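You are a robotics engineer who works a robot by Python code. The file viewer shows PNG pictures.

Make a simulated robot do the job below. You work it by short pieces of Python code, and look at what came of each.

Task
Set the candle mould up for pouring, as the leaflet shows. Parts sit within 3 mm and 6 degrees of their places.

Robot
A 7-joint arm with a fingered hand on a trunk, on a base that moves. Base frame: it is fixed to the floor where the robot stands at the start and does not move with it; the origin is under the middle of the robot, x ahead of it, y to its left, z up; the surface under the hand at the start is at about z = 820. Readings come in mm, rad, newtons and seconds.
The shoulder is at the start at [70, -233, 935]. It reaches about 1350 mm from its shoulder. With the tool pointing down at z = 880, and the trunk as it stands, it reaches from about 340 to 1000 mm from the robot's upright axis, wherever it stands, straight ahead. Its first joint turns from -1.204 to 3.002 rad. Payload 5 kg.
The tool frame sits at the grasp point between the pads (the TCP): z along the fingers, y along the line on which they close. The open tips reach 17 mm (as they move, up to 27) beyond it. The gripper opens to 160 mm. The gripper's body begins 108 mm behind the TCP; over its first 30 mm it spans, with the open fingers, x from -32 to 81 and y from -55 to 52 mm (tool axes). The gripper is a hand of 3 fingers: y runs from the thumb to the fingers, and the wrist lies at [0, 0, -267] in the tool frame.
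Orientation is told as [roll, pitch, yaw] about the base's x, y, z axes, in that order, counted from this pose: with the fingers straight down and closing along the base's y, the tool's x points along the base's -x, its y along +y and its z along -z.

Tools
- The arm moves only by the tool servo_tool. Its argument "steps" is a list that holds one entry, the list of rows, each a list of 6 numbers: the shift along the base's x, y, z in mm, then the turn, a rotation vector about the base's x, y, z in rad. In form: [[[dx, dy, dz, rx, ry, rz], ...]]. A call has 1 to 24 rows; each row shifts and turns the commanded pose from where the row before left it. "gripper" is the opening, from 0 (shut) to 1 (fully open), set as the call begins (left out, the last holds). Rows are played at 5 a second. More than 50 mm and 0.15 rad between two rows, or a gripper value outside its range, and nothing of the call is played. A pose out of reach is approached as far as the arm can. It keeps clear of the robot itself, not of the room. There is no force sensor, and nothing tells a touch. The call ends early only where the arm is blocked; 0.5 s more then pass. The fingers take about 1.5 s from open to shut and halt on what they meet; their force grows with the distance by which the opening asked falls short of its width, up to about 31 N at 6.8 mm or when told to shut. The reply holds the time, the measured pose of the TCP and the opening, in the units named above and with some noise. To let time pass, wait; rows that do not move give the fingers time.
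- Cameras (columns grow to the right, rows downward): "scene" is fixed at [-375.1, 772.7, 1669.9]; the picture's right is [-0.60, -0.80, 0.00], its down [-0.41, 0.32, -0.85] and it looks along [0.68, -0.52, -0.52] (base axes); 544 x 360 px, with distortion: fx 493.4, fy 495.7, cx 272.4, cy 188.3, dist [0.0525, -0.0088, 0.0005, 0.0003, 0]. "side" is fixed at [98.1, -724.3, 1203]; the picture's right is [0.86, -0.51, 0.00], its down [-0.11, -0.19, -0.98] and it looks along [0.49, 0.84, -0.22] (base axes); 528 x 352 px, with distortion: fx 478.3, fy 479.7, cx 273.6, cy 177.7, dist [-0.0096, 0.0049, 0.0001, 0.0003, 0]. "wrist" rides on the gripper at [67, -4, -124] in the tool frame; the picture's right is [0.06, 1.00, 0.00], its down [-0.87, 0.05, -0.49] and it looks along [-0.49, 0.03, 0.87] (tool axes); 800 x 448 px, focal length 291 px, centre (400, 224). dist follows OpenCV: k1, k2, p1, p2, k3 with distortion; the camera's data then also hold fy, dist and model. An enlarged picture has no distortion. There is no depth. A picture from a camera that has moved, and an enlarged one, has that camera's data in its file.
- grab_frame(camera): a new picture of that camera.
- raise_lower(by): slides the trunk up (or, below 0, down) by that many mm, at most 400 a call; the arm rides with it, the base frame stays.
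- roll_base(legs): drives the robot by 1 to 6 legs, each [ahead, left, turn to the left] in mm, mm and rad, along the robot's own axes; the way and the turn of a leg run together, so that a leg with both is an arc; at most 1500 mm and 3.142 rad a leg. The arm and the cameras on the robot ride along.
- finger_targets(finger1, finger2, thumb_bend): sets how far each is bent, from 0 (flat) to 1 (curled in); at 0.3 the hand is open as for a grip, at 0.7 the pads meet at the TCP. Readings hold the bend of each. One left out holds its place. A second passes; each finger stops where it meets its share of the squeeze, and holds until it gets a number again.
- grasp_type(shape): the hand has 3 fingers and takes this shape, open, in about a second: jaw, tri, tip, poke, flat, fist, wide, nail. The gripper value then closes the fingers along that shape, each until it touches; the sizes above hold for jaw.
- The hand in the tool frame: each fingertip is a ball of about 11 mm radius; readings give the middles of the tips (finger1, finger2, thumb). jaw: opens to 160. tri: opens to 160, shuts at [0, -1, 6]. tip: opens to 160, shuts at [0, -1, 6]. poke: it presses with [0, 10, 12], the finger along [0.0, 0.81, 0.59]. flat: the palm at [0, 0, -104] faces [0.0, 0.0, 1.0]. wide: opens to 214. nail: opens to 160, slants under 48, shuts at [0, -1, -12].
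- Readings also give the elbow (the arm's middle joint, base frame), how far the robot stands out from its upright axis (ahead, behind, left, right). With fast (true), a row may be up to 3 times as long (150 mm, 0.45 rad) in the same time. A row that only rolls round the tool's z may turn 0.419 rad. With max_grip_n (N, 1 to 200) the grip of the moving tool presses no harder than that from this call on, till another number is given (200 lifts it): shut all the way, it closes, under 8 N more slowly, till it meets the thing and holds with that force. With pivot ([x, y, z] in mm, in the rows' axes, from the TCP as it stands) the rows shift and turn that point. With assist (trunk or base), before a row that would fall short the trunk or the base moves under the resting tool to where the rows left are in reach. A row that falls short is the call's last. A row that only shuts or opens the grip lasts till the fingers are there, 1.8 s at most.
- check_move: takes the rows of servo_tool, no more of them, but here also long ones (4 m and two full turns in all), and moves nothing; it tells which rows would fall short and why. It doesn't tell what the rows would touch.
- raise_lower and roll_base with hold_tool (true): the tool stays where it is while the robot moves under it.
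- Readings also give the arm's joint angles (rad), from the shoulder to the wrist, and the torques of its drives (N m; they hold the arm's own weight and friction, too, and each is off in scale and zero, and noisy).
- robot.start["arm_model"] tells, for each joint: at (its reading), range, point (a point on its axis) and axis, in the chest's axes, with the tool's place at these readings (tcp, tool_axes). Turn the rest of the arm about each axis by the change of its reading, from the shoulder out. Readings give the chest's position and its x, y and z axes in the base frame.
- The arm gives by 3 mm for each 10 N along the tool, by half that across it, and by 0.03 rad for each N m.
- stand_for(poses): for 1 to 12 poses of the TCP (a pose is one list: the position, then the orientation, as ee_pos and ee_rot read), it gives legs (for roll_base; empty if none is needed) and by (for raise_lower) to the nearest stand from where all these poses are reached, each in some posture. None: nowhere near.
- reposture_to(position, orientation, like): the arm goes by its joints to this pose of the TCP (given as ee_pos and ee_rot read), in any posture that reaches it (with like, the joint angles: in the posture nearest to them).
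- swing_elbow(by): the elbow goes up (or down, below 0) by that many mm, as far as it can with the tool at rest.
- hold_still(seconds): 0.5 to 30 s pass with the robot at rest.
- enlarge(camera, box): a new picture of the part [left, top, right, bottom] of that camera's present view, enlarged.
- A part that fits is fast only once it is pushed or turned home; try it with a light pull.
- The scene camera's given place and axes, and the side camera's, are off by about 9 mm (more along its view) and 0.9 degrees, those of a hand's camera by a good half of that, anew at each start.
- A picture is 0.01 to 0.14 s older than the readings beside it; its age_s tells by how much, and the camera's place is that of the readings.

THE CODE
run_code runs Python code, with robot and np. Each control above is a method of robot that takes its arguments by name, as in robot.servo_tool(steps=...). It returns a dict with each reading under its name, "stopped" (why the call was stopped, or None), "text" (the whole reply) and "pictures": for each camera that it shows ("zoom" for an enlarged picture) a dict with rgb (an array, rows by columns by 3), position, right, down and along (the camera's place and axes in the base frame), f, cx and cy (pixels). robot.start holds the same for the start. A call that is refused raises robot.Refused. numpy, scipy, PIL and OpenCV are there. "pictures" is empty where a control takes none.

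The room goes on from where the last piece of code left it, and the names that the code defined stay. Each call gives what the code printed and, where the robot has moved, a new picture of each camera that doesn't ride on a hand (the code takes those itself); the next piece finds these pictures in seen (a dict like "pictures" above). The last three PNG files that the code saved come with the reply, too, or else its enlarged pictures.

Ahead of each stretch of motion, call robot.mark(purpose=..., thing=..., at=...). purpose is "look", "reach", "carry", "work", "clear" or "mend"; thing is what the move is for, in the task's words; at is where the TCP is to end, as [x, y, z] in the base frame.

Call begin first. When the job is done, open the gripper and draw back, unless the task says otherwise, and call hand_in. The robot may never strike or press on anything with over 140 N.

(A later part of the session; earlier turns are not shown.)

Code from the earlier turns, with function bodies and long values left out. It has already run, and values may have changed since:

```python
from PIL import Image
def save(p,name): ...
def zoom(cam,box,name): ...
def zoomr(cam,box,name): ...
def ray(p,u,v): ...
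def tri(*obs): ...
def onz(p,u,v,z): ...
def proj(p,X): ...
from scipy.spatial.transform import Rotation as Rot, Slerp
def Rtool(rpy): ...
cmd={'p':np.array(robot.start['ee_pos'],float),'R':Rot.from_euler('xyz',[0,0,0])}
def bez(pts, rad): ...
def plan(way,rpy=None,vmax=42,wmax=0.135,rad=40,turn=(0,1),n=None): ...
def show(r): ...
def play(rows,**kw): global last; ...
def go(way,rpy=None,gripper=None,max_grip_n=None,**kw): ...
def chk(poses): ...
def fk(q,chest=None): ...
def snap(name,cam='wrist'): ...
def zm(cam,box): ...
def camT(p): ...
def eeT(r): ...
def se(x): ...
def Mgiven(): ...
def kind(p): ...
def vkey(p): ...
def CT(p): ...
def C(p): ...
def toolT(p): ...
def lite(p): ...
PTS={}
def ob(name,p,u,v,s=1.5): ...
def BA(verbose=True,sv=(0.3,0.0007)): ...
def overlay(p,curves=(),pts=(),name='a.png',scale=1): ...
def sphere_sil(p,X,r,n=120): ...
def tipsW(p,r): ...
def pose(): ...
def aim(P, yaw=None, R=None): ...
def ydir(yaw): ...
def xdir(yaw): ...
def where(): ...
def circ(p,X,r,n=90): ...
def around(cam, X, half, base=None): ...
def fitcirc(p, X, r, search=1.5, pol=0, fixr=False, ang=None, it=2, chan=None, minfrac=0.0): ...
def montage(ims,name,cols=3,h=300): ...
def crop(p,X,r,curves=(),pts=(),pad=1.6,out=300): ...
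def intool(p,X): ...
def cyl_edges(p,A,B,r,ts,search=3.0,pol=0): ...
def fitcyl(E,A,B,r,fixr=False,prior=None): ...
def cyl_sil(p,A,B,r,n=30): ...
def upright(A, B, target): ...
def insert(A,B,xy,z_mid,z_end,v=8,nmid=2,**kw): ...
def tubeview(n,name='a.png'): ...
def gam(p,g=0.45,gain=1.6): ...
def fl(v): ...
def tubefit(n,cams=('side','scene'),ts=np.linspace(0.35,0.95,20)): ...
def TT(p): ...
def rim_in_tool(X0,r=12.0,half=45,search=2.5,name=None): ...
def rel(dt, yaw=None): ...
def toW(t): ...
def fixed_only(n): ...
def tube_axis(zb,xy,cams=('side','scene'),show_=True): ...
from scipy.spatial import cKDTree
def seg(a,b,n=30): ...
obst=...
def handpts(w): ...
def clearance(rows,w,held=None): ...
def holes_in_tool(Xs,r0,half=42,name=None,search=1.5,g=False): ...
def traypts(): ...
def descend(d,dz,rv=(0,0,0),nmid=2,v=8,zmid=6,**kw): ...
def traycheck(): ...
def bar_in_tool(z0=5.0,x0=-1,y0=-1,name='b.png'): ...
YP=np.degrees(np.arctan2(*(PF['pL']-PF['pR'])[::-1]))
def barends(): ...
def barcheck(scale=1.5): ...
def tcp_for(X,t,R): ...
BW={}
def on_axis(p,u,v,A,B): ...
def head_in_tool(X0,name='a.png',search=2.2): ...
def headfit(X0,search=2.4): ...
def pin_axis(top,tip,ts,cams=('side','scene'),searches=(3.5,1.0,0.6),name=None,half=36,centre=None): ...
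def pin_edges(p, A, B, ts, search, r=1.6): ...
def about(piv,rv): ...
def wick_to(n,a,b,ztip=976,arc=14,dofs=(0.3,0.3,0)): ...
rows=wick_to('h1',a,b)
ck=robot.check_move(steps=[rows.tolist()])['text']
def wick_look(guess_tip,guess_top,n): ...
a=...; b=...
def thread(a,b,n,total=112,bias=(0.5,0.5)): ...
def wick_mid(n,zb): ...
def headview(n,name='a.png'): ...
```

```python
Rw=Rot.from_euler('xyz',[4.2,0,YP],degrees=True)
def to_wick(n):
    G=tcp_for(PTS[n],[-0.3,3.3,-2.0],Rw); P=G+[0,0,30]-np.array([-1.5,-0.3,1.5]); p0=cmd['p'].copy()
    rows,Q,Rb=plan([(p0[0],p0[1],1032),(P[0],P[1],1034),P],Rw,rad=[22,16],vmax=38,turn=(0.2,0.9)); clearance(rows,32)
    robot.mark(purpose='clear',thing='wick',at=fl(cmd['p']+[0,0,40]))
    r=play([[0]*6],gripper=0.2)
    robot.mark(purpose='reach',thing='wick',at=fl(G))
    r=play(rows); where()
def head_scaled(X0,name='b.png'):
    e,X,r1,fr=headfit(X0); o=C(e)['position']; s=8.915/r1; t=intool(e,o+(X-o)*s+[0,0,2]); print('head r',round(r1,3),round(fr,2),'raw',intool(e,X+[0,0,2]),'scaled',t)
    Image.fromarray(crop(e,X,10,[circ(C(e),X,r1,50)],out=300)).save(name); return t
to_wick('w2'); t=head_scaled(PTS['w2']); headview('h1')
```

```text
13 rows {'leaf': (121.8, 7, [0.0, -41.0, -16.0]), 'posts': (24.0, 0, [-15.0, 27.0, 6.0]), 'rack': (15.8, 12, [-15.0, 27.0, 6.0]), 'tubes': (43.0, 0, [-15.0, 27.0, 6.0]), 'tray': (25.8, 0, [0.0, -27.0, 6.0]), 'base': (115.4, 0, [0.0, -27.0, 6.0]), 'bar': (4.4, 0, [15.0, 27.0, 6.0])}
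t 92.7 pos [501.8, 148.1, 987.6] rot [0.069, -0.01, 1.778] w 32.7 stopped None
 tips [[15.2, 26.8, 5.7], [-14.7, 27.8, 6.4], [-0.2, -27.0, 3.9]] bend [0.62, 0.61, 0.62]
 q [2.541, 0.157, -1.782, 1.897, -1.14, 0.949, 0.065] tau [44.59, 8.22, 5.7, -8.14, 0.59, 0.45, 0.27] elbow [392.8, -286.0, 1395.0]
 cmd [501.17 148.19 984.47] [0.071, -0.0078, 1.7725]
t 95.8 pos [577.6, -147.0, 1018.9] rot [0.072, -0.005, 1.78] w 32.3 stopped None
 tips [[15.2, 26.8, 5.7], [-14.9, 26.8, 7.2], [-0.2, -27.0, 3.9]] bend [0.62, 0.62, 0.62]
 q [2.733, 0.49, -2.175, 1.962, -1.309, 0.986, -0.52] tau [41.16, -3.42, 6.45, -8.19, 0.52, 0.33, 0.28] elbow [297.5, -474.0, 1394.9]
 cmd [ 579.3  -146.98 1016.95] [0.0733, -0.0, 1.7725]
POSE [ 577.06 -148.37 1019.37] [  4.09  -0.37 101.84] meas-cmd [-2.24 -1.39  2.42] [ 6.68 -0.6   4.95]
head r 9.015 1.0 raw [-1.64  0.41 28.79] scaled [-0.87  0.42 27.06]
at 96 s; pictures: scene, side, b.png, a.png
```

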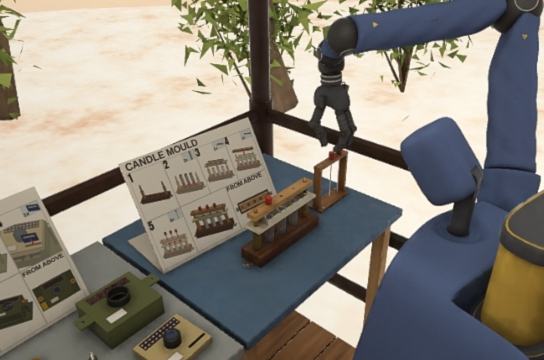

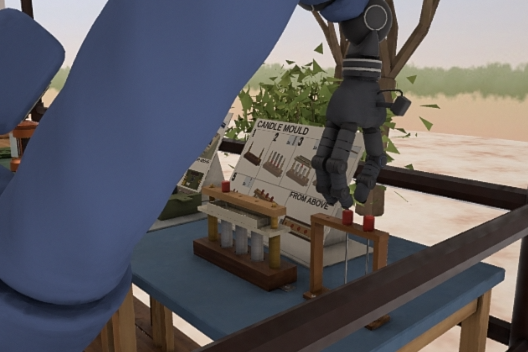

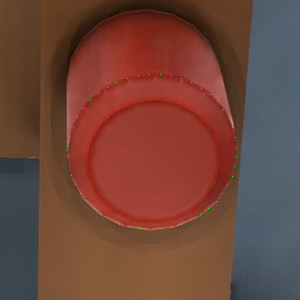

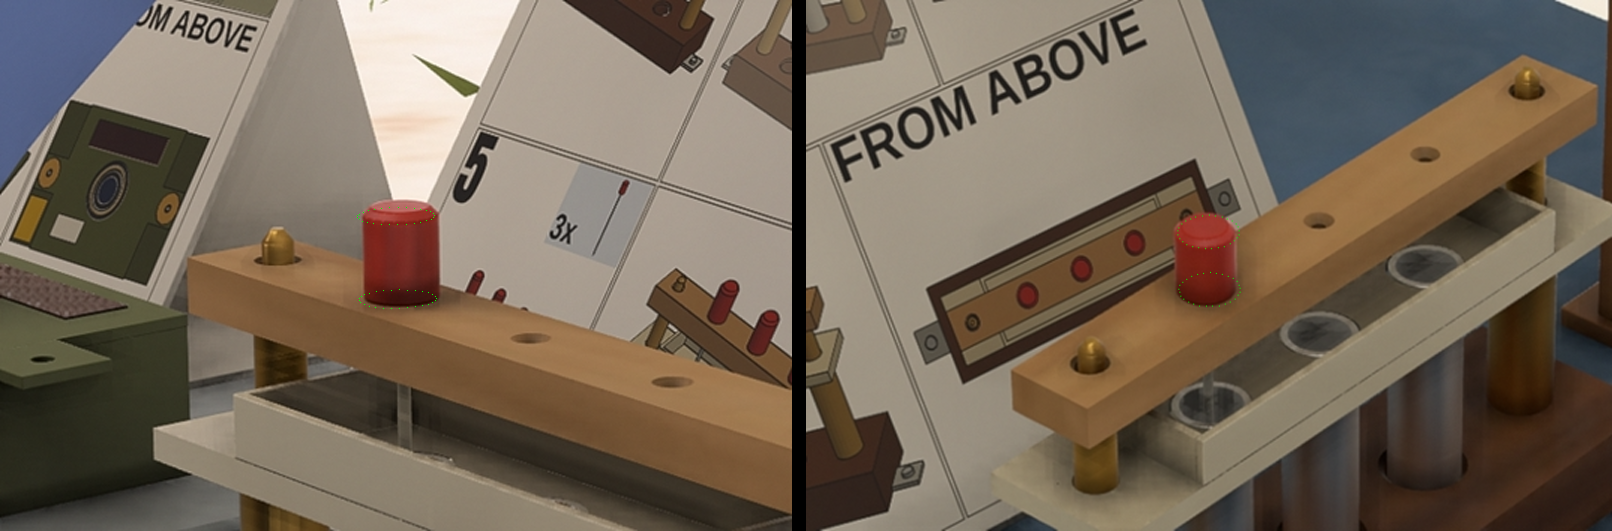

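```python
d=rel([t[0]+0.3-0.5,t[1]-3.3,t[2]+2.0]); print(d)
r=go([cmd['p']+d],vmax=13); where()
t=head_scaled(PTS['w2'])
def rehole(n):
    obs=[]
    for k in ('side','scene'):
        e=around(k,BW[n],30); X,r_,fr,uv=fitcirc(e,BW[n],4.68,search=1.3,fixr=True); obs.append((C(e),*uv)); print(n,k,X,round(fr,2))
    X,er=tri(*obs); print('  ->',X,er,'was',BW[n]); return X
for n in ('h2','h3'): BW[n]=rehole(n)
```

```text
[  0.53   1.4  -29.18]
rows 3
t 96.8 pos [578.4, -147.1, 989.8] rot [0.071, -0.004, 1.775] w 32.3 stopped None
 tips [[15.2, 26.8, 5.7], [-14.9, 26.8, 7.2], [-0.2, -27.0, 3.9]] bend [0.62, 0.62, 0.62]
 q [2.691, 0.511, -2.155, 2.002, -1.279, 0.937, -0.464] tau [40.95, -3.17, 6.17, -7.74, 0.59, 0.36, 0.24] elbow [307.5, -479.8, 1378.4]
 cmd [ 579.83 -145.58  987.76] [0.0733, -0.0, 1.7725]
POSE [ 578.27 -146.83  989.6 ] [  4.16  -0.3  101.8 ] meas-cmd [-1.55 -1.25  1.84] [5.23 0.39 4.3 ]
head r 8.985 1.0 raw [-0.59  3.8  -0.81] scaled [-0.06  3.78 -1.8 ]
h2 side [504.29  99.96 968.42] 0.55
h2 scene [503.44  99.73 968.42] 0.65
  -> [503.89  99.47 968.37] [0.24 0.24] was [503.27  99.05 968.42]
h3 side [514.23  50.94 968.39] 0.67
h3 scene [513.42  50.33 968.39] 0.68
  -> [513.7   50.2  968.45] [0.22 0.22] was [513.31  49.92 968.39]
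at 97 s; pictures: scene, side, b.png
```

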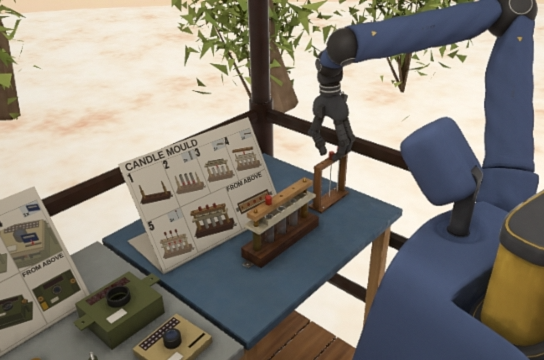

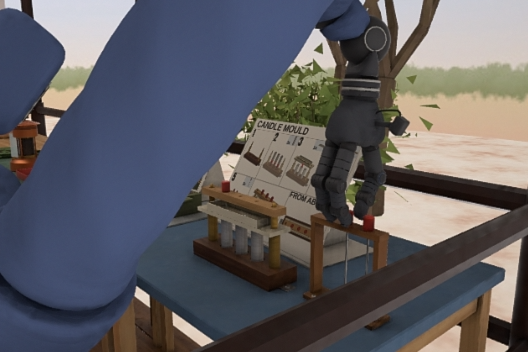

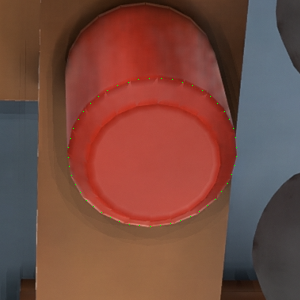

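```python
r=play([[0]*6],gripper=0.0,max_grip_n=9); where()
save(around('wrist',PTS['w2'],60),'c.png')
a,b,es=pin_axis(PTS['w2']-[0,0,22],PTS['w2']-[0,0,159.3],np.linspace(0.12,0.85,40),name='b.png',searches=(5,1.5,0.6))
print(robot.check_move(steps=[[[0,0,150,0,0,0],[0,0,14,0,0,0],[-70,246,0,0,0,0]]])['text'])
```

```text
t 98.3 pos [577.9, -147.0, 989.4] rot [0.072, -0.005, 1.78] w 5.3 stopped None
 tips [[14.7, 15.7, 5.4], [-15.1, 12.0, 6.6], [-0.4, -13.4, 4.5]] bend [0.68, 0.69, 0.69]
 q [2.691, 0.511, -2.154, 2.004, -1.279, 0.935, -0.463] tau [41.68, -3.46, 6.26, -7.67, 0.53, 0.54, 0.3] elbow [311.3, -479.0, 1378.4]
 cmd [ 579.83 -145.58  987.76] [0.0733, -0.0, 1.7725]
POSE [ 577.8  -146.66  989.23] [  4.14  -0.33 101.82] meas-cmd [-2.03 -1.08  1.47] [5.84 0.08 4.55]
pin tip [ 575.27 -149.53  831.38] top [ 573.42 -148.59  968.68] frac 0.84 n 152 tilt deg [ 0.77 -0.39]
every row is in reach
fingertips at the last pose, as now bent (base frame): [[497.0, 82.0, 1149.0], [493.0, 112.0, 1148.0], [522.0, 103.0, 1148.0]]
at 98 s; pictures: scene, side, c.png, b.png
```

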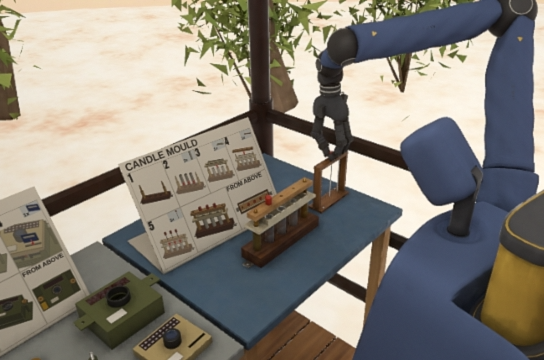

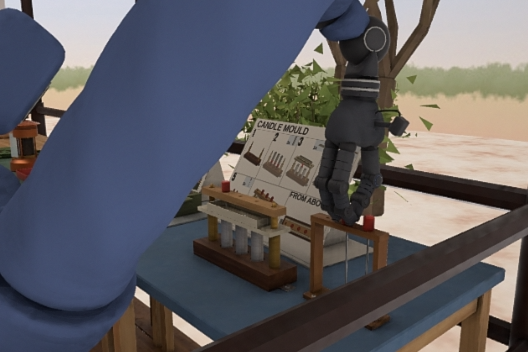

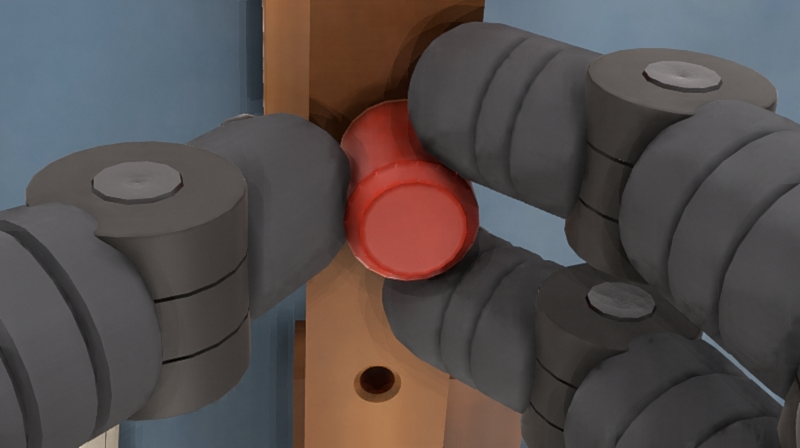

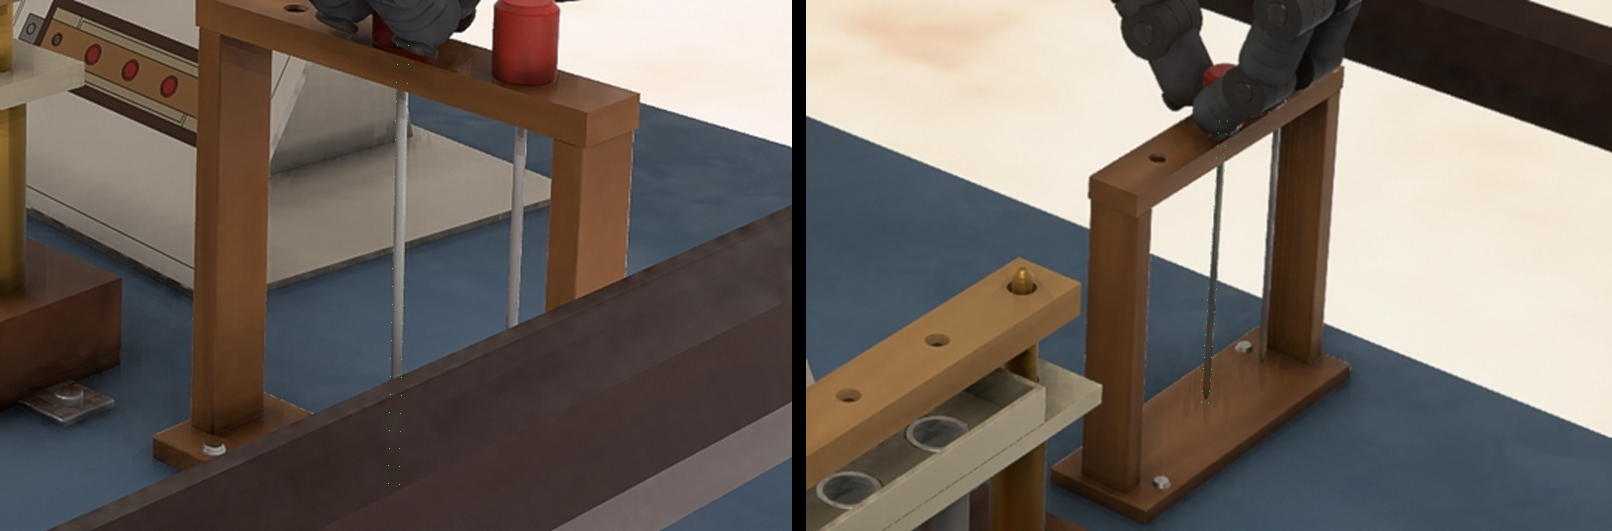

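```python
def wick_carry(n,b,shift=(-1.1,-1.7)):
    p0=cmd['p'].copy(); xy=BW[n][:2]+0.3+(p0[:2]-b[:2])+np.array(shift); P=np.r_[xy,p0[2]+145]
    rows,Q,Rb=plan([(p0[0],p0[1],p0[2]+166),(P[0],P[1],p0[2]+163),P],None,rad=[18,16],vmax=33)
    print(len(rows),'tip z while still over the rack',[round(q[2]-p0[2]+831.3) for q in Q if 0.5<np.linalg.norm(q[:2]-p0[:2])<60])
    ck=robot.check_move(steps=[rows.tolist()])['text']; print(ck)
    if 'every row' not in ck: return None,None
    robot.mark(purpose='carry',thing='wick',at=fl([P[0],P[1],989]))
    r=play(rows); where(); g=np.r_[BW[n][:2],831.3+146]
    return wick_look(g,g+[0,0,137.3],n)
a,b=wick_carry('h2',b); save(zm('wrist',[290,90,500,270]),'c.png')
```

```text
18 tip z while still over the rack [997, 997]
every row is in reach
fingertips at the last pose, as now bent (base frame): [[496.0, 83.0, 1130.0], [493.0, 113.0, 1129.0], [522.0, 104.0, 1129.0]]
t 102.4 pos [507.4, 100.7, 1134.5] rot [0.072, -0.003, 1.78] w 5.4 stopped None
 tips [[14.8, 13.8, 6.3], [-15.1, 11.6, 6.3], [-0.4, -13.4, 4.5]] bend [0.68, 0.69, 0.69]
 q [2.813, 0.14, -1.979, 1.71, -1.241, 1.255, -0.281] tau [34.72, 9.26, 2.98, -9.64, 0.64, 0.43, 0.29] elbow [264.6, -274.4, 1459.5]
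 cmd [ 509.5   101.09 1132.76] [0.0733, -0.0, 1.7725]
POSE [ 507.52  101.26 1133.92] [  4.09  -0.24 101.83] meas-cmd [-1.97  0.18  1.15] [ 4.49 -1.03  4.74]
pin tip [502.83  99.64 977.3 ] top [ 502.47   99.13 1114.6 ] frac 0.99 n 154 tilt deg [0.15 0.21]
hole [503.89  99.47 968.37] tip off [-1.06  0.16  8.93]
at 102 s; pictures: scene, side, a.png, c.png
```

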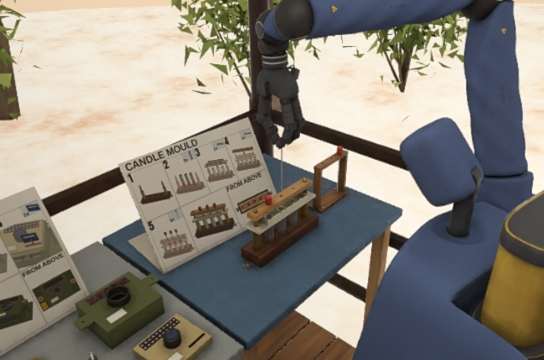

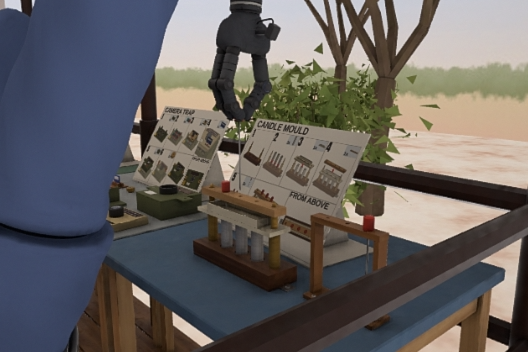

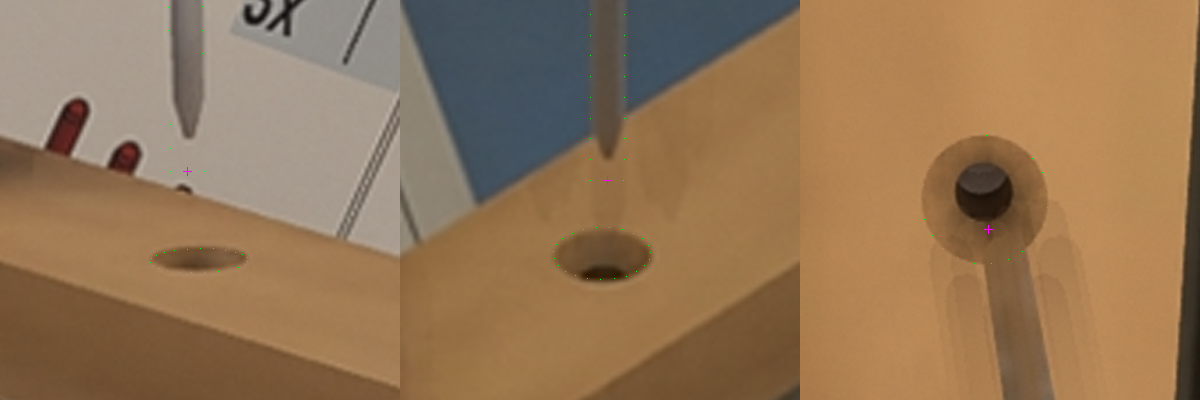

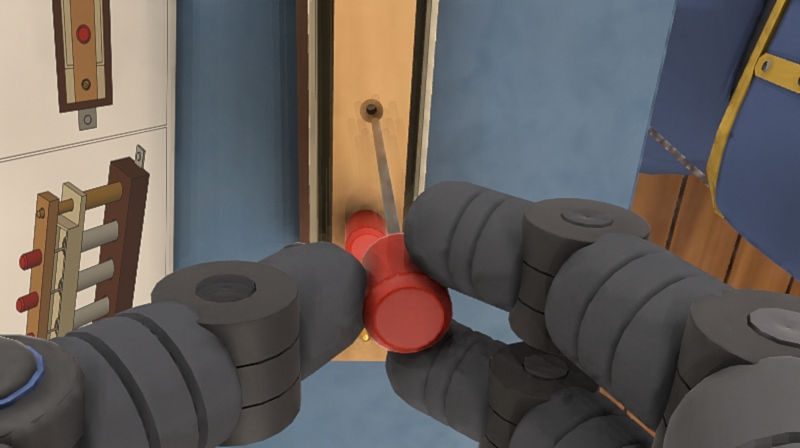

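```python
a[2]+=3.1;b[2]+=3.1
r=thread(a,b,'h2',total=114,bias=(0.2,0.6)); where()
a2_,b2_=wick_mid('h2',b[2]-114)
```

```text
t 105.1 pos [509.6, 101.3, 1019.9] rot [0.079, 0.0, 1.776] w 5.4 stopped None
 tips [[14.8, 13.8, 6.3], [-15.1, 11.6, 6.3], [-0.4, -13.4, 4.5]] bend [0.68, 0.69, 0.69]
 q [2.627, 0.206, -1.862, 1.895, -1.141, 1.031, -0.031] tau [41.0, 7.0, 5.34, -8.51, 0.65, 0.6, 0.21] elbow [356.6, -312.8, 1416.3]
 cmd [ 511.17  102.08 1018.76] [0.0766, 0.003, 1.7725]
POSE [ 509.39  101.98 1018.91] [  4.44   0.01 101.83] meas-cmd [-1.78 -0.1   0.15] [2.68 1.46 4.72]
pin at bar [-0.35  0.65  1.63] at head [-0.    2.04 35.33] 0.88
at 105 s; pictures: scene, side, a.png
```

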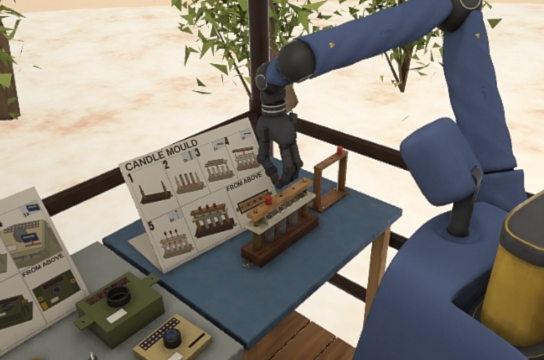

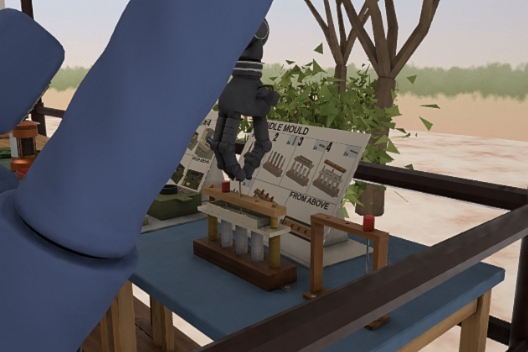

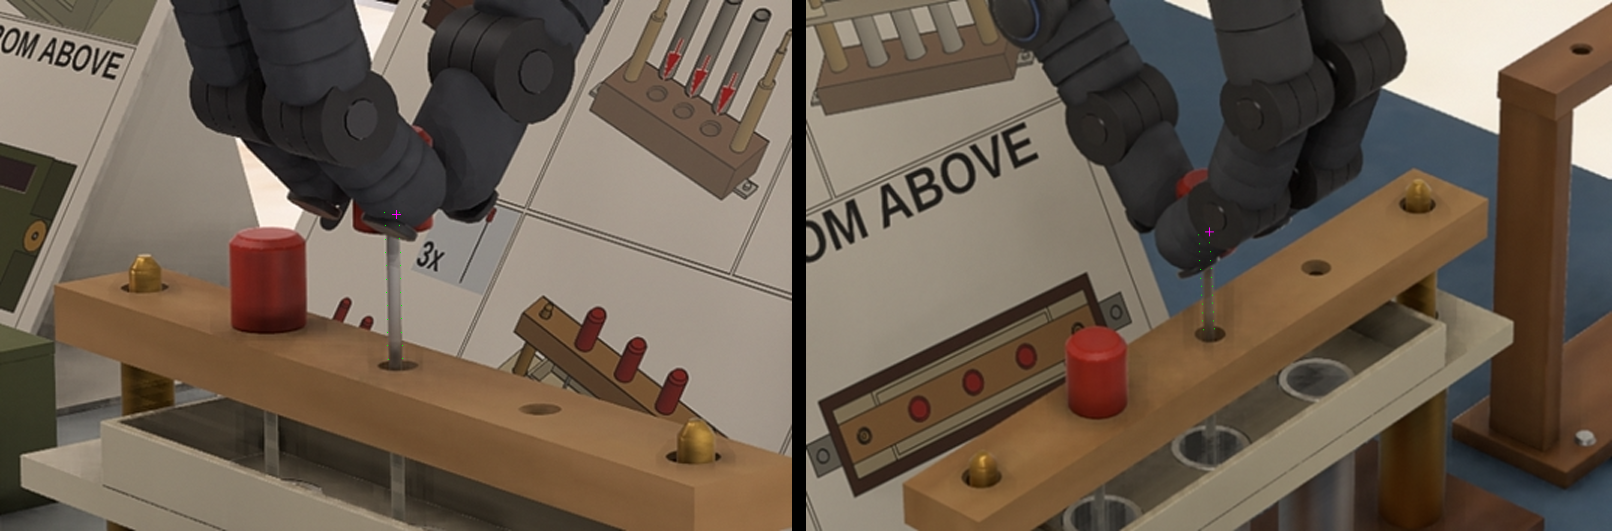

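```python
r=descend([-0.2,-1.6],32.8,zmid=11,nmid=2,v=8); where()
headview('h2')
```

```text
t 106.6 pos [510.7, 98.7, 988.3] rot [0.079, 0.0, 1.776] w 5.4 stopped None
 tips [[14.8, 13.8, 6.3], [-15.1, 11.6, 6.3], [-0.3, -13.4, 4.8]] bend [0.68, 0.7, 0.69]
 q [2.588, 0.216, -1.861, 1.939, -1.11, 0.977, 0.014] tau [43.5, 7.83, 5.07, -8.32, 0.35, 0.25, 0.33] elbow [370.8, -319.7, 1403.9]
 cmd [510.97 100.48 985.96] [0.0766, 0.003, 1.7725]
POSE [509.71  96.96 986.98] [  4.65  -0.01 101.76] meas-cmd [-1.25 -3.52  1.02] [2.29 5.02 3.57]
at 107 s; pictures: scene, side, a.png
```

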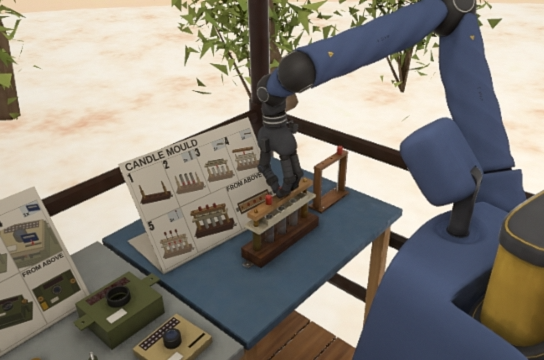

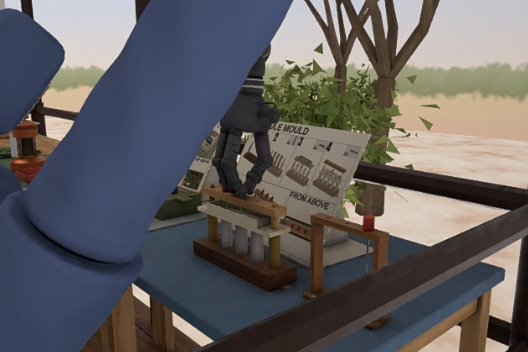

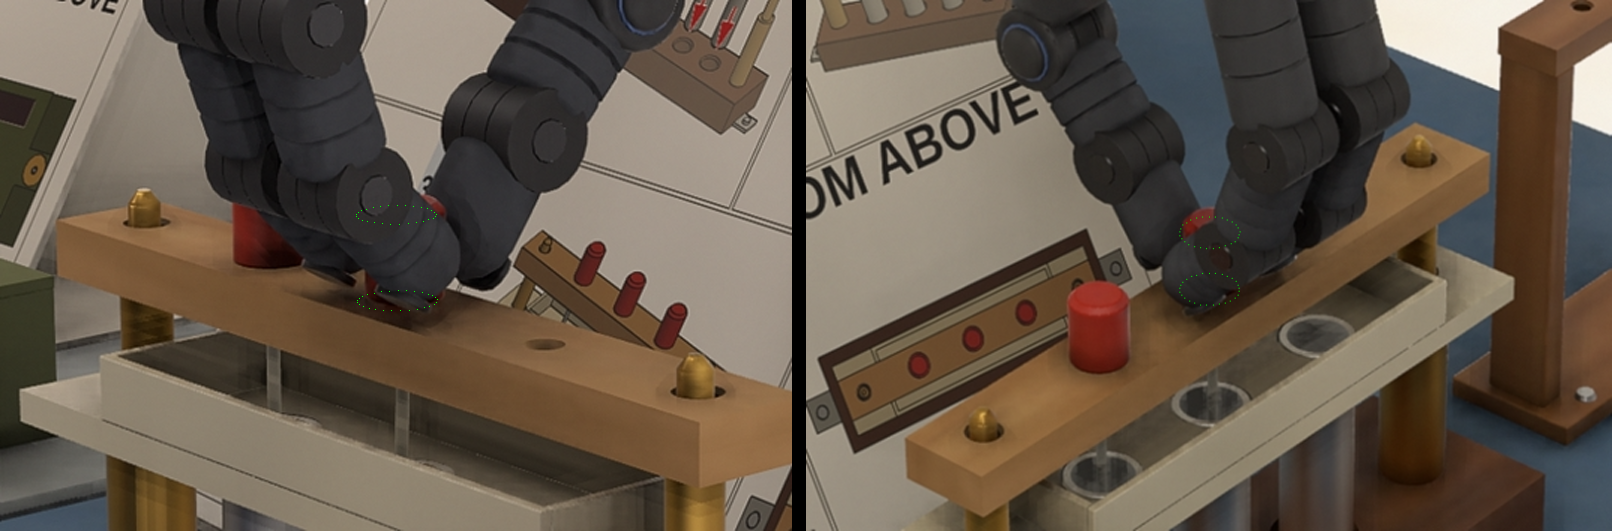

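```python
obst['heads']=(cKDTree(np.vstack([seg(BW[n],BW[n]+[0,0,15],6) for n in ('h1',)])),9)
to_wick('w3'); t=head_scaled(PTS['w3']); headview('h2')
```

```text
13 rows {'leaf': (119.1, 0, [0.0, -41.0, -16.0]), 'posts': (39.5, 5, [-15.0, 27.0, 6.0]), 'rack': (15.8, 12, [-15.0, 27.0, 6.0]), 'tubes': (44.5, 0, [0.0, -27.0, 6.0]), 'tray': (27.1, 0, [0.0, -27.0, 6.0]), 'base': (116.8, 0, [0.0, -27.0, 6.0]), 'bar': (5.9, 0, [-15.0, 27.0, 6.0]), 'heads': (19.4, 0, [-15.0, 27.0, 6.0])}
t 107.8 pos [510.7, 98.2, 988.3] rot [0.078, 0.0, 1.776] w 31.0 stopped None
 tips [[15.4, 26.7, 6.1], [-14.8, 27.0, 5.6], [0.1, -27.8, 4.3]] bend [0.62, 0.62, 0.63]
 q [2.59, 0.216, -1.862, 1.941, -1.11, 0.977, 0.014] tau [42.88, 6.0, 5.78, -8.52, 0.59, 0.44, 0.26] elbow [370.8, -319.7, 1403.9]
 cmd [510.97 100.48 985.96] [0.0766, 0.003, 1.7725]
t 110.9 pos [587.2, -187.3, 1018.7] rot [0.076, -0.005, 1.776] w 31.4 stopped None
 tips [[15.4, 26.7, 6.1], [-14.8, 27.0, 5.6], [-0.6, -28.0, 4.5]] bend [0.62, 0.62, 0.63]
 q [2.786, 0.501, -2.288, 1.957, -1.285, 0.993, -0.599] tau [39.88, -4.48, 5.99, -8.3, 0.49, 0.37, 0.32] elbow [268.6, -478.0, 1402.2]
 cmd [ 587.81 -188.06 1016.94] [0.0733, 0.0, 1.7725]
POSE [ 586.07 -188.67 1017.27] [  4.35  -0.15 101.67] meas-cmd [-1.74 -0.62  0.34] [2.04 3.13 2.07]
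head r 8.972 0.96 raw [-0.27  1.05 26.76] scaled [ 0.16  1.05 25.77]
at 111 s; pictures: scene, side, b.png, a.png
```

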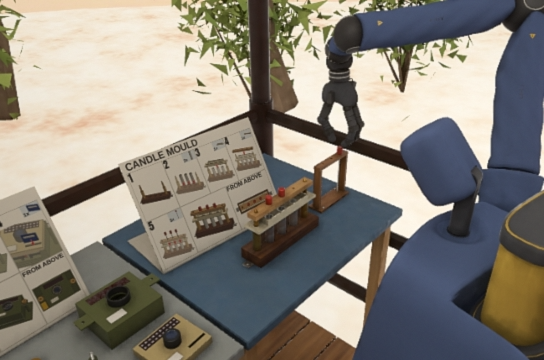

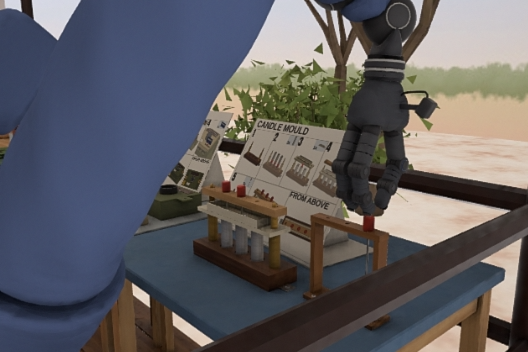

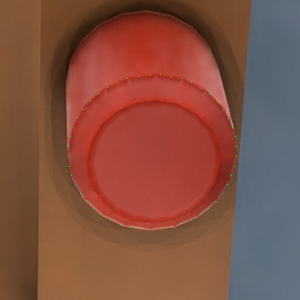

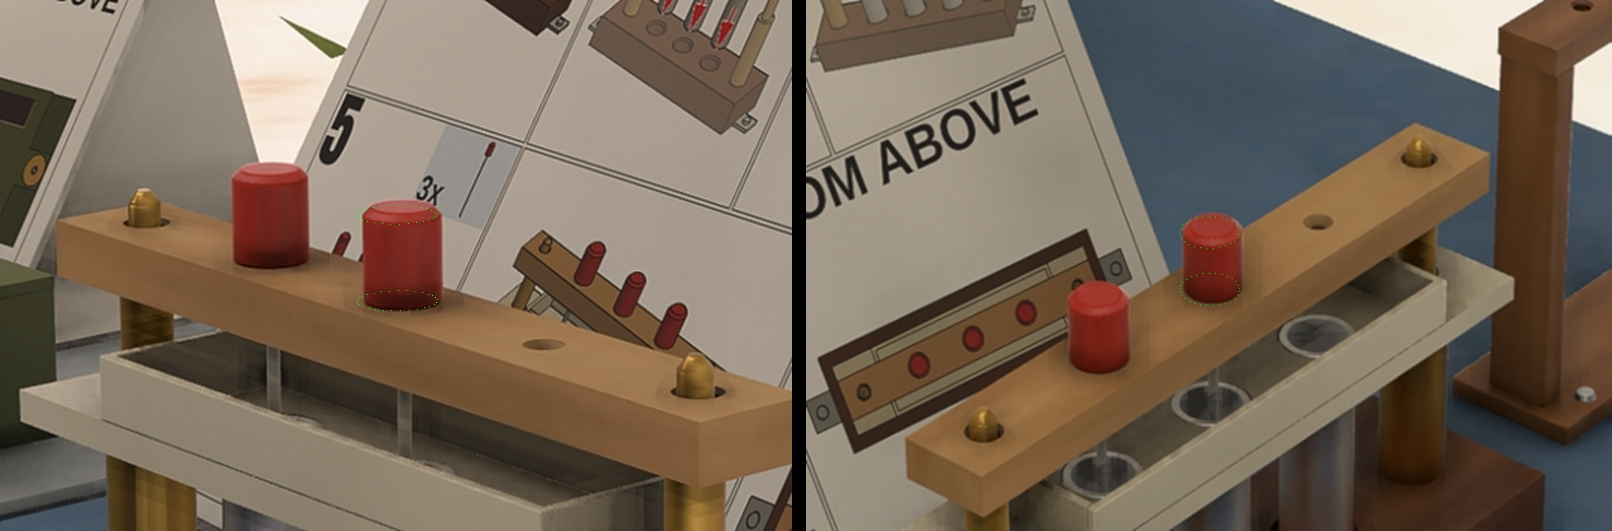

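```python
d=rel([t[0]+0.4-0.3,t[1]-3.3,t[2]+1.7]); print(d)
r=go([cmd['p']+d],vmax=13); where()
t=head_scaled(PTS['w3'])
BW['h3']=rehole('h3')
print(robot.check_move(steps=[[[0,0,150,0,0,0],[0,0,16,0,0,0],[-70,240,0,0,0,0]]])['text'])
if abs(t[0]+0.4)<1.2 and abs(t[1]-3.4)<1.3 and abs(t[2]+1.7)<1.8:
    r=play([[0]*6],gripper=0.0,max_grip_n=9); where()
    save(around('wrist',PTS['w3'],60),'c.png')
    a,b,es=pin_axis(PTS['w3']-[0,0,22],PTS['w3']-[0,0,159.3],np.linspace(0.12,0.6,40),name='a.png',searches=(4,1.5,0.6))
```

```text
[  0.19  -0.16 -27.56]
rows 3
t 111.7 pos [586.8, -188.7, 987.5] rot [0.076, -0.003, 1.776] w 31.4 stopped None
 tips [[15.4, 26.7, 6.1], [-14.8, 27.0, 5.6], [-0.6, -28.0, 4.5]] bend [0.62, 0.62, 0.63]
 q [2.751, 0.527, -2.271, 1.998, -1.26, 0.946, -0.55] tau [40.1, -4.81, 6.61, -8.28, 0.57, 0.32, 0.29] elbow [283.5, -492.9, 1385.4]
 cmd [ 588.   -188.21  989.38] [0.0733, 0.0, 1.7725]
POSE [ 585.71 -189.45  989.06] [  4.46  -0.21 101.77] meas-cmd [-2.29 -1.24 -0.32] [2.6  5.18 3.75]
head r 8.973 1.0 raw [-1.79  2.   -1.45] scaled [-1.34  1.99 -2.27]
h3 side [514.79  49.94 968.45] 0.52
h3 scene [513.85  49.5  968.45] 0.63
  -> [514.27  49.27 968.45] [0.26 0.26] was [513.7   50.2  968.45]
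every row is in reach
fingertips at the last pose, as now bent (base frame): [[493.0, 32.0, 1153.0], [487.0, 61.0, 1153.0], [544.0, 57.0, 1150.0]]
at 112 s; pictures: scene, side, b.png
```

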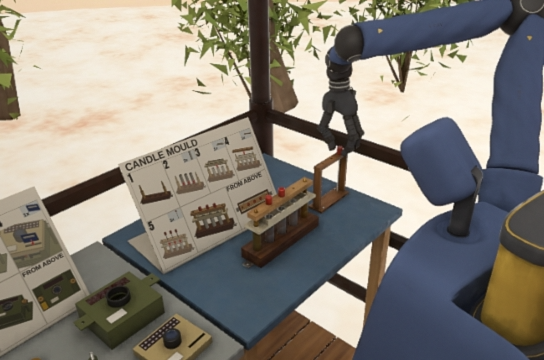

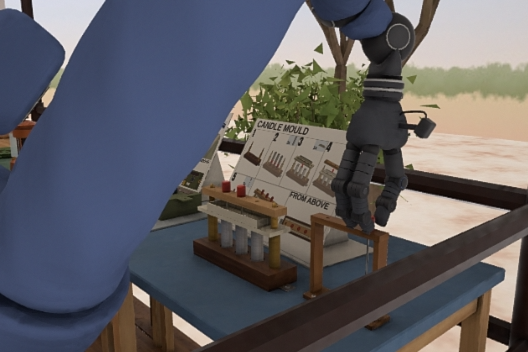

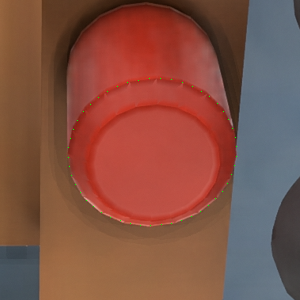

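```python
d=rel([-0.9,-1.4,0]); print(d)
r=play([np.r_[d,0,0,0],[0]*6],gripper=0.0,max_grip_n=9); where()
save(around('wrist',PTS['w3'],60),'c.png')
a,b,es=pin_axis(PTS['w3']-[0,0,22],PTS['w3']-[0,0,159.3],np.linspace(0.12,0.85,40),name='a.png',searches=(4,1.5,0.6))
```

```text
[ 1.18  1.17 -0.11]
t 112.6 pos [587.8, -188.0, 991.5] rot [0.076, -0.005, 1.776] w 10.4 stopped None
 tips [[14.8, 18.1, 5.7], [-14.8, 18.2, 5.9], [-0.6, -16.2, 5.1]] bend [0.67, 0.66, 0.68]
 q [2.751, 0.524, -2.271, 1.995, -1.26, 0.946, -0.55] tau [40.63, -5.1, 5.82, -7.99, 0.54, 0.41, 0.29] elbow [282.9, -490.1, 1387.8]
 cmd [ 589.19 -187.04  989.27] [0.0733, 0.0, 1.7725]
POSE [ 586.67 -187.21  990.33] [  4.32  -0.2  101.81] meas-cmd [-2.52 -0.17  1.05] [3.05 2.76 4.52]
pin tip [ 582.18 -189.89  831.37] top [ 581.67 -189.34  968.67] frac 0.95 n 148 tilt deg [ 0.21 -0.23]
at 113 s; pictures: scene, side, c.png, a.png
```

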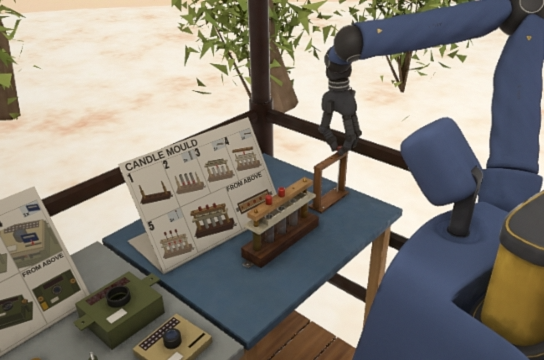

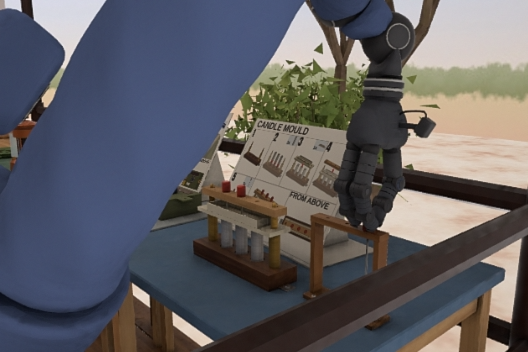

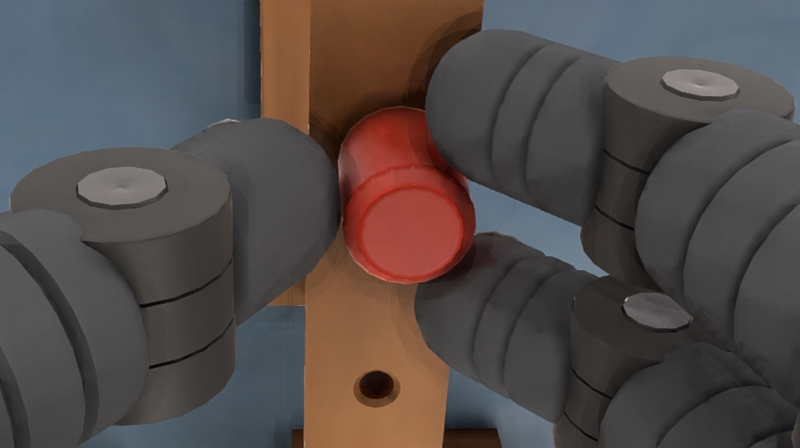

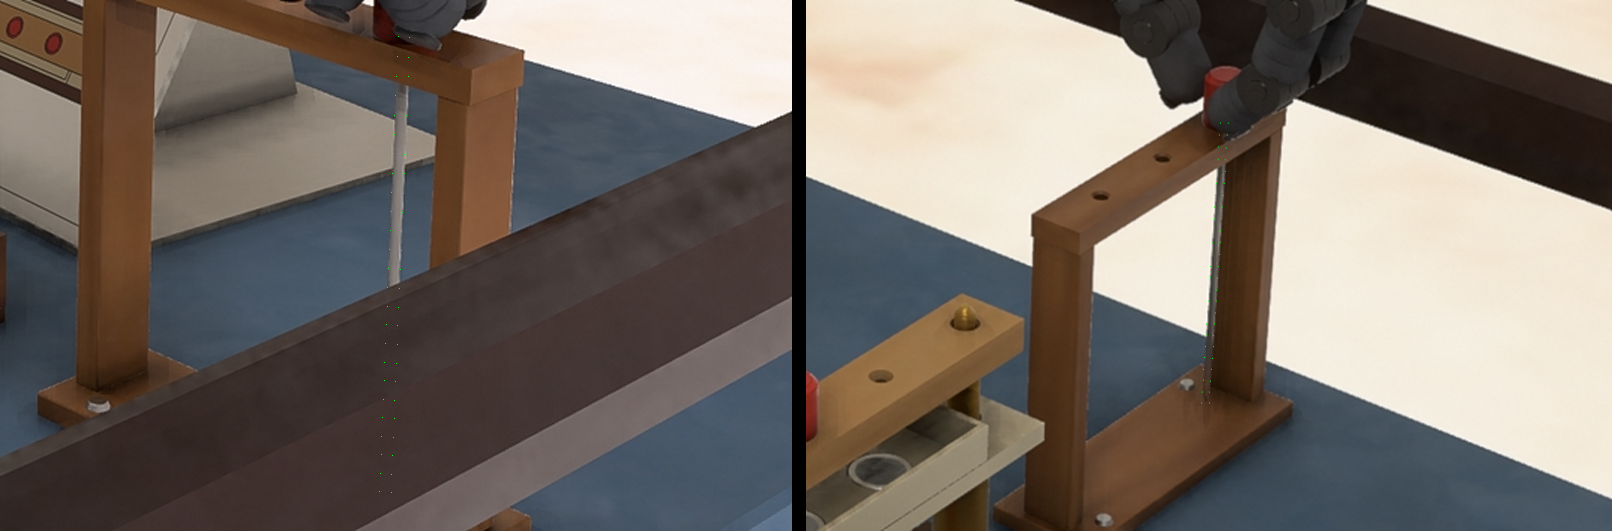

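```python
r=robot.hold_still(seconds=0.6); last=r; show(r)
a,b,es=pin_axis(PTS['w3']-[0,0,22],PTS['w3']-[0,0,159.3],np.linspace(0.12,0.85,40),searches=(4,1.5,0.6))
if r['width']<8.5 and np.linalg.norm((a-b)[:2])<4:
    a,b=wick_carry('h3',b,shift=(-0.3,-1.6)); save(zm('wrist',[290,90,500,270]),'c.png')
```

```text
t 113.2 pos [588.0, -188.0, 991.3] rot [0.074, -0.005, 1.776] w 5.4 stopped None
 tips [[14.9, 14.4, 5.2], [-15.7, 14.8, 5.4], [-0.2, -12.0, 5.8]] bend [0.68, 0.68, 0.7]
 q [2.751, 0.524, -2.271, 1.995, -1.26, 0.946, -0.55] tau [39.86, -4.86, 6.42, -7.84, 0.43, 0.66, 0.25] elbow [282.9, -490.1, 1387.8]
 cmd [ 589.19 -187.04  989.27] [0.0733, 0.0, 1.7725]
pin tip [ 585.17 -190.95  831.37] top [ 582.91 -188.5   968.67] frac 0.69 n 144 tilt deg [ 0.95 -1.02]
17 tip z while still over the rack [990, 997]
every row is in reach
fingertips at the last pose, as now bent (base frame): [[508.0, 32.0, 1131.0], [502.0, 61.0, 1131.0], [531.0, 52.0, 1130.0]]
t 117.1 pos [519.6, 48.8, 1135.5] rot [0.074, -0.003, 1.776] w 5.5 stopped None
 tips [[14.9, 14.4, 5.2], [-15.7, 14.8, 5.4], [0.0, -11.9, 3.6]] bend [0.68, 0.68, 0.69]
 q [2.833, 0.194, -2.037, 1.744, -1.279, 1.25, -0.375] tau [34.45, 6.7, 3.21, -9.79, 0.61, 0.49, 0.24] elbow [256.8, -304.8, 1462.9]
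 cmd [ 520.55   49.42 1134.27] [0.0733, 0.0, 1.7725]
POSE [ 519.15   48.69 1134.67] [  4.24  -0.08 101.76] meas-cmd [-1.4  -0.73  0.39] [1.27 0.93 3.6 ]
pin tip [518.84  48.37 977.3 ] top [ 512.47   47.69 1114.6 ] frac 0.96 n 156 tilt deg [2.66 0.29]
hole [514.27  49.27 968.45] tip off [ 4.57 -0.89  8.85]
at 117 s; pictures: scene, side, a.png, c.png
```

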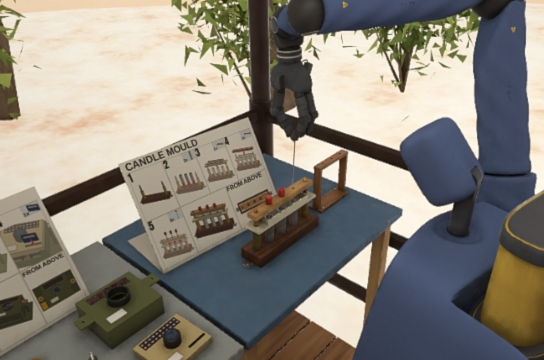

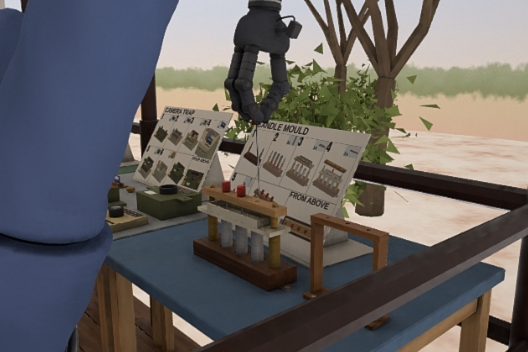

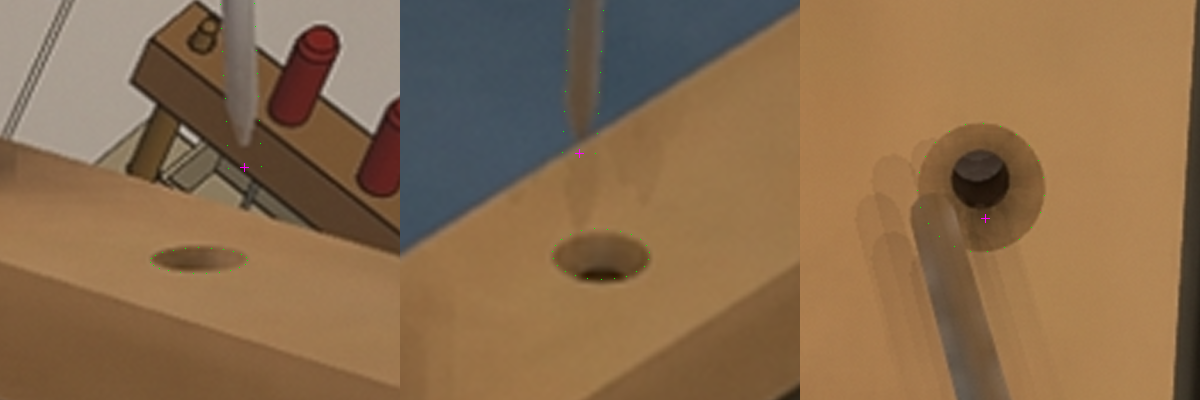

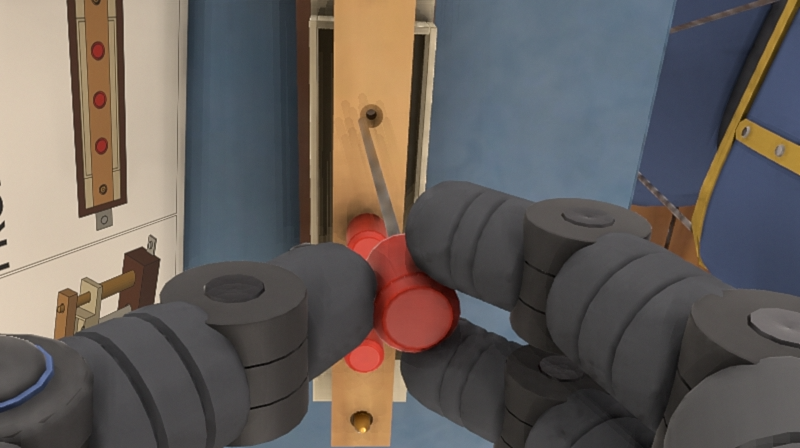

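```python
ax=(b-a)/np.linalg.norm(b-a); a=a+2.0*ax; b=b+2.0*ax
Pd,Rd=upright(a,b,np.r_[BW['h3'][:2],974]); P,R=aim(Pd,R=Rd); d=P-cmd['p']; rv=(R*cmd['R'].inv()).as_rotvec()
r=play([np.r_[d*k,rv*k] for k in (0.3,0.45,0.25)]); where()
g=np.r_[BW['h3'][:2],974]; a,b=wick_look(g,g+[0,0,137.3],'h3')
```

```text
t 118.1 pos [525.0, 50.7, 1130.6] rot [0.122, -0.009, 1.778] w 6.1 stopped None
 tips [[14.9, 13.3, 6.7], [-15.7, 14.8, 5.4], [0.0, -11.9, 3.6]] bend [0.68, 0.68, 0.69]
 q [2.82, 0.171, -2.063, 1.719, -1.288, 1.292, -0.41] tau [36.96, 6.76, 3.02, -9.62, 0.48, 0.55, 0.28] elbow [259.8, -297.5, 1460.5]
 cmd [ 523.27   51.09 1128.79] [0.1197, -0.0044, 1.7724]
POSE [ 524.51   50.11 1128.46] [  7.02  -0.51 101.7 ] meas-cmd [ 1.24 -0.98 -0.33] [3.91 3.71 2.6 ]
pin tip [514.26  51.85 974.  ] top [ 516.28   50.21 1111.3 ] frac 0.95 n 158 tilt deg [-0.84  0.69]
hole [514.27  49.27 968.45] tip off [-0.01  2.58  5.55]
at 118 s; pictures: scene, side, a.png
```

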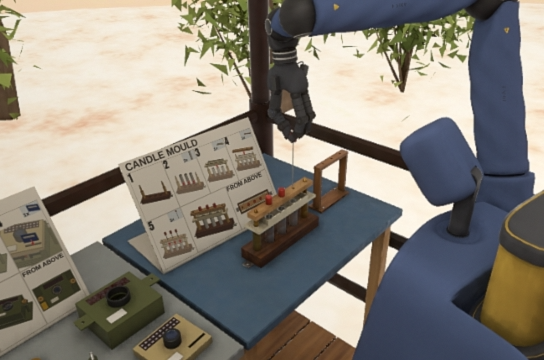

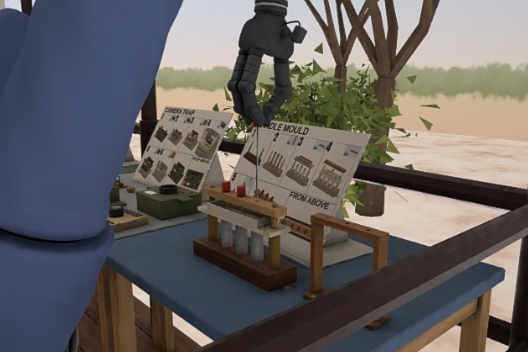

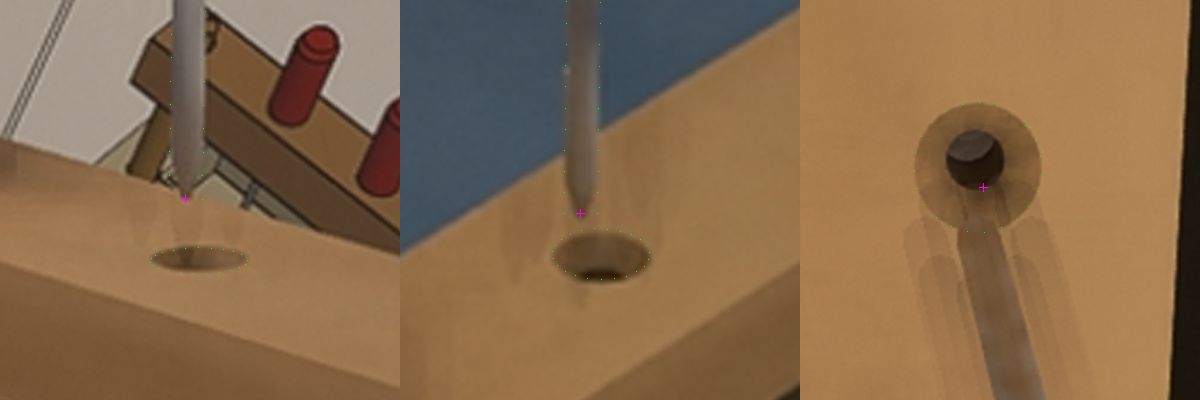

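```python
def thread2(a,b,n,total,bias):
    Pd,Rd=upright(a,b,np.r_[BW[n][:2],a[2]]); P,R=aim(Pd,R=Rd); d=P-cmd['p']; d[:2]+=bias; rv=(R*cmd['R'].inv()).as_rotvec()
    zs=np.array([1.5,2.5,3.5,5,8,13,18,18,16,12,7.5]); zs[4:]*=(total-zs[:4].sum())/zs[4:].sum()
    rows=[np.r_[0,0,-z,0,0,0] for z in zs]
    for i in (0,1): rows[i]+=np.r_[d[0]/2,d[1]/2,0,rv/2]
    return play(rows)
r=thread2(a,b,'h3',107,(0.6,0.3)); where()
a2_,b2_=wick_mid('h3',b[2]-107)
```

```text
t 120.7 pos [521.2, 51.0, 1023.6] rot [0.104, 0.008, 1.777] w 6.4 stopped None
 tips [[14.9, 13.3, 6.7], [-15.7, 14.8, 5.4], [-0.2, -11.3, 4.7]] bend [0.68, 0.68, 0.69]
 q [2.649, 0.258, -1.923, 1.908, -1.189, 1.061, -0.14] tau [41.42, 5.5, 4.93, -8.98, 0.64, 0.64, 0.33] elbow [339.9, -340.9, 1415.1]
 cmd [ 521.6    50.66 1021.79] [0.1077, 0.0103, 1.7723]
POSE [ 521.52   51.19 1023.34] [  6.07   0.54 101.68] meas-cmd [-0.08  0.53  1.55] [ 1.11 -1.58  2.34]
pin at bar [-0.05  0.01  1.55] at head [ 0.13  0.34 35.85] 0.96
at 121 s; pictures: scene, side, a.png
```

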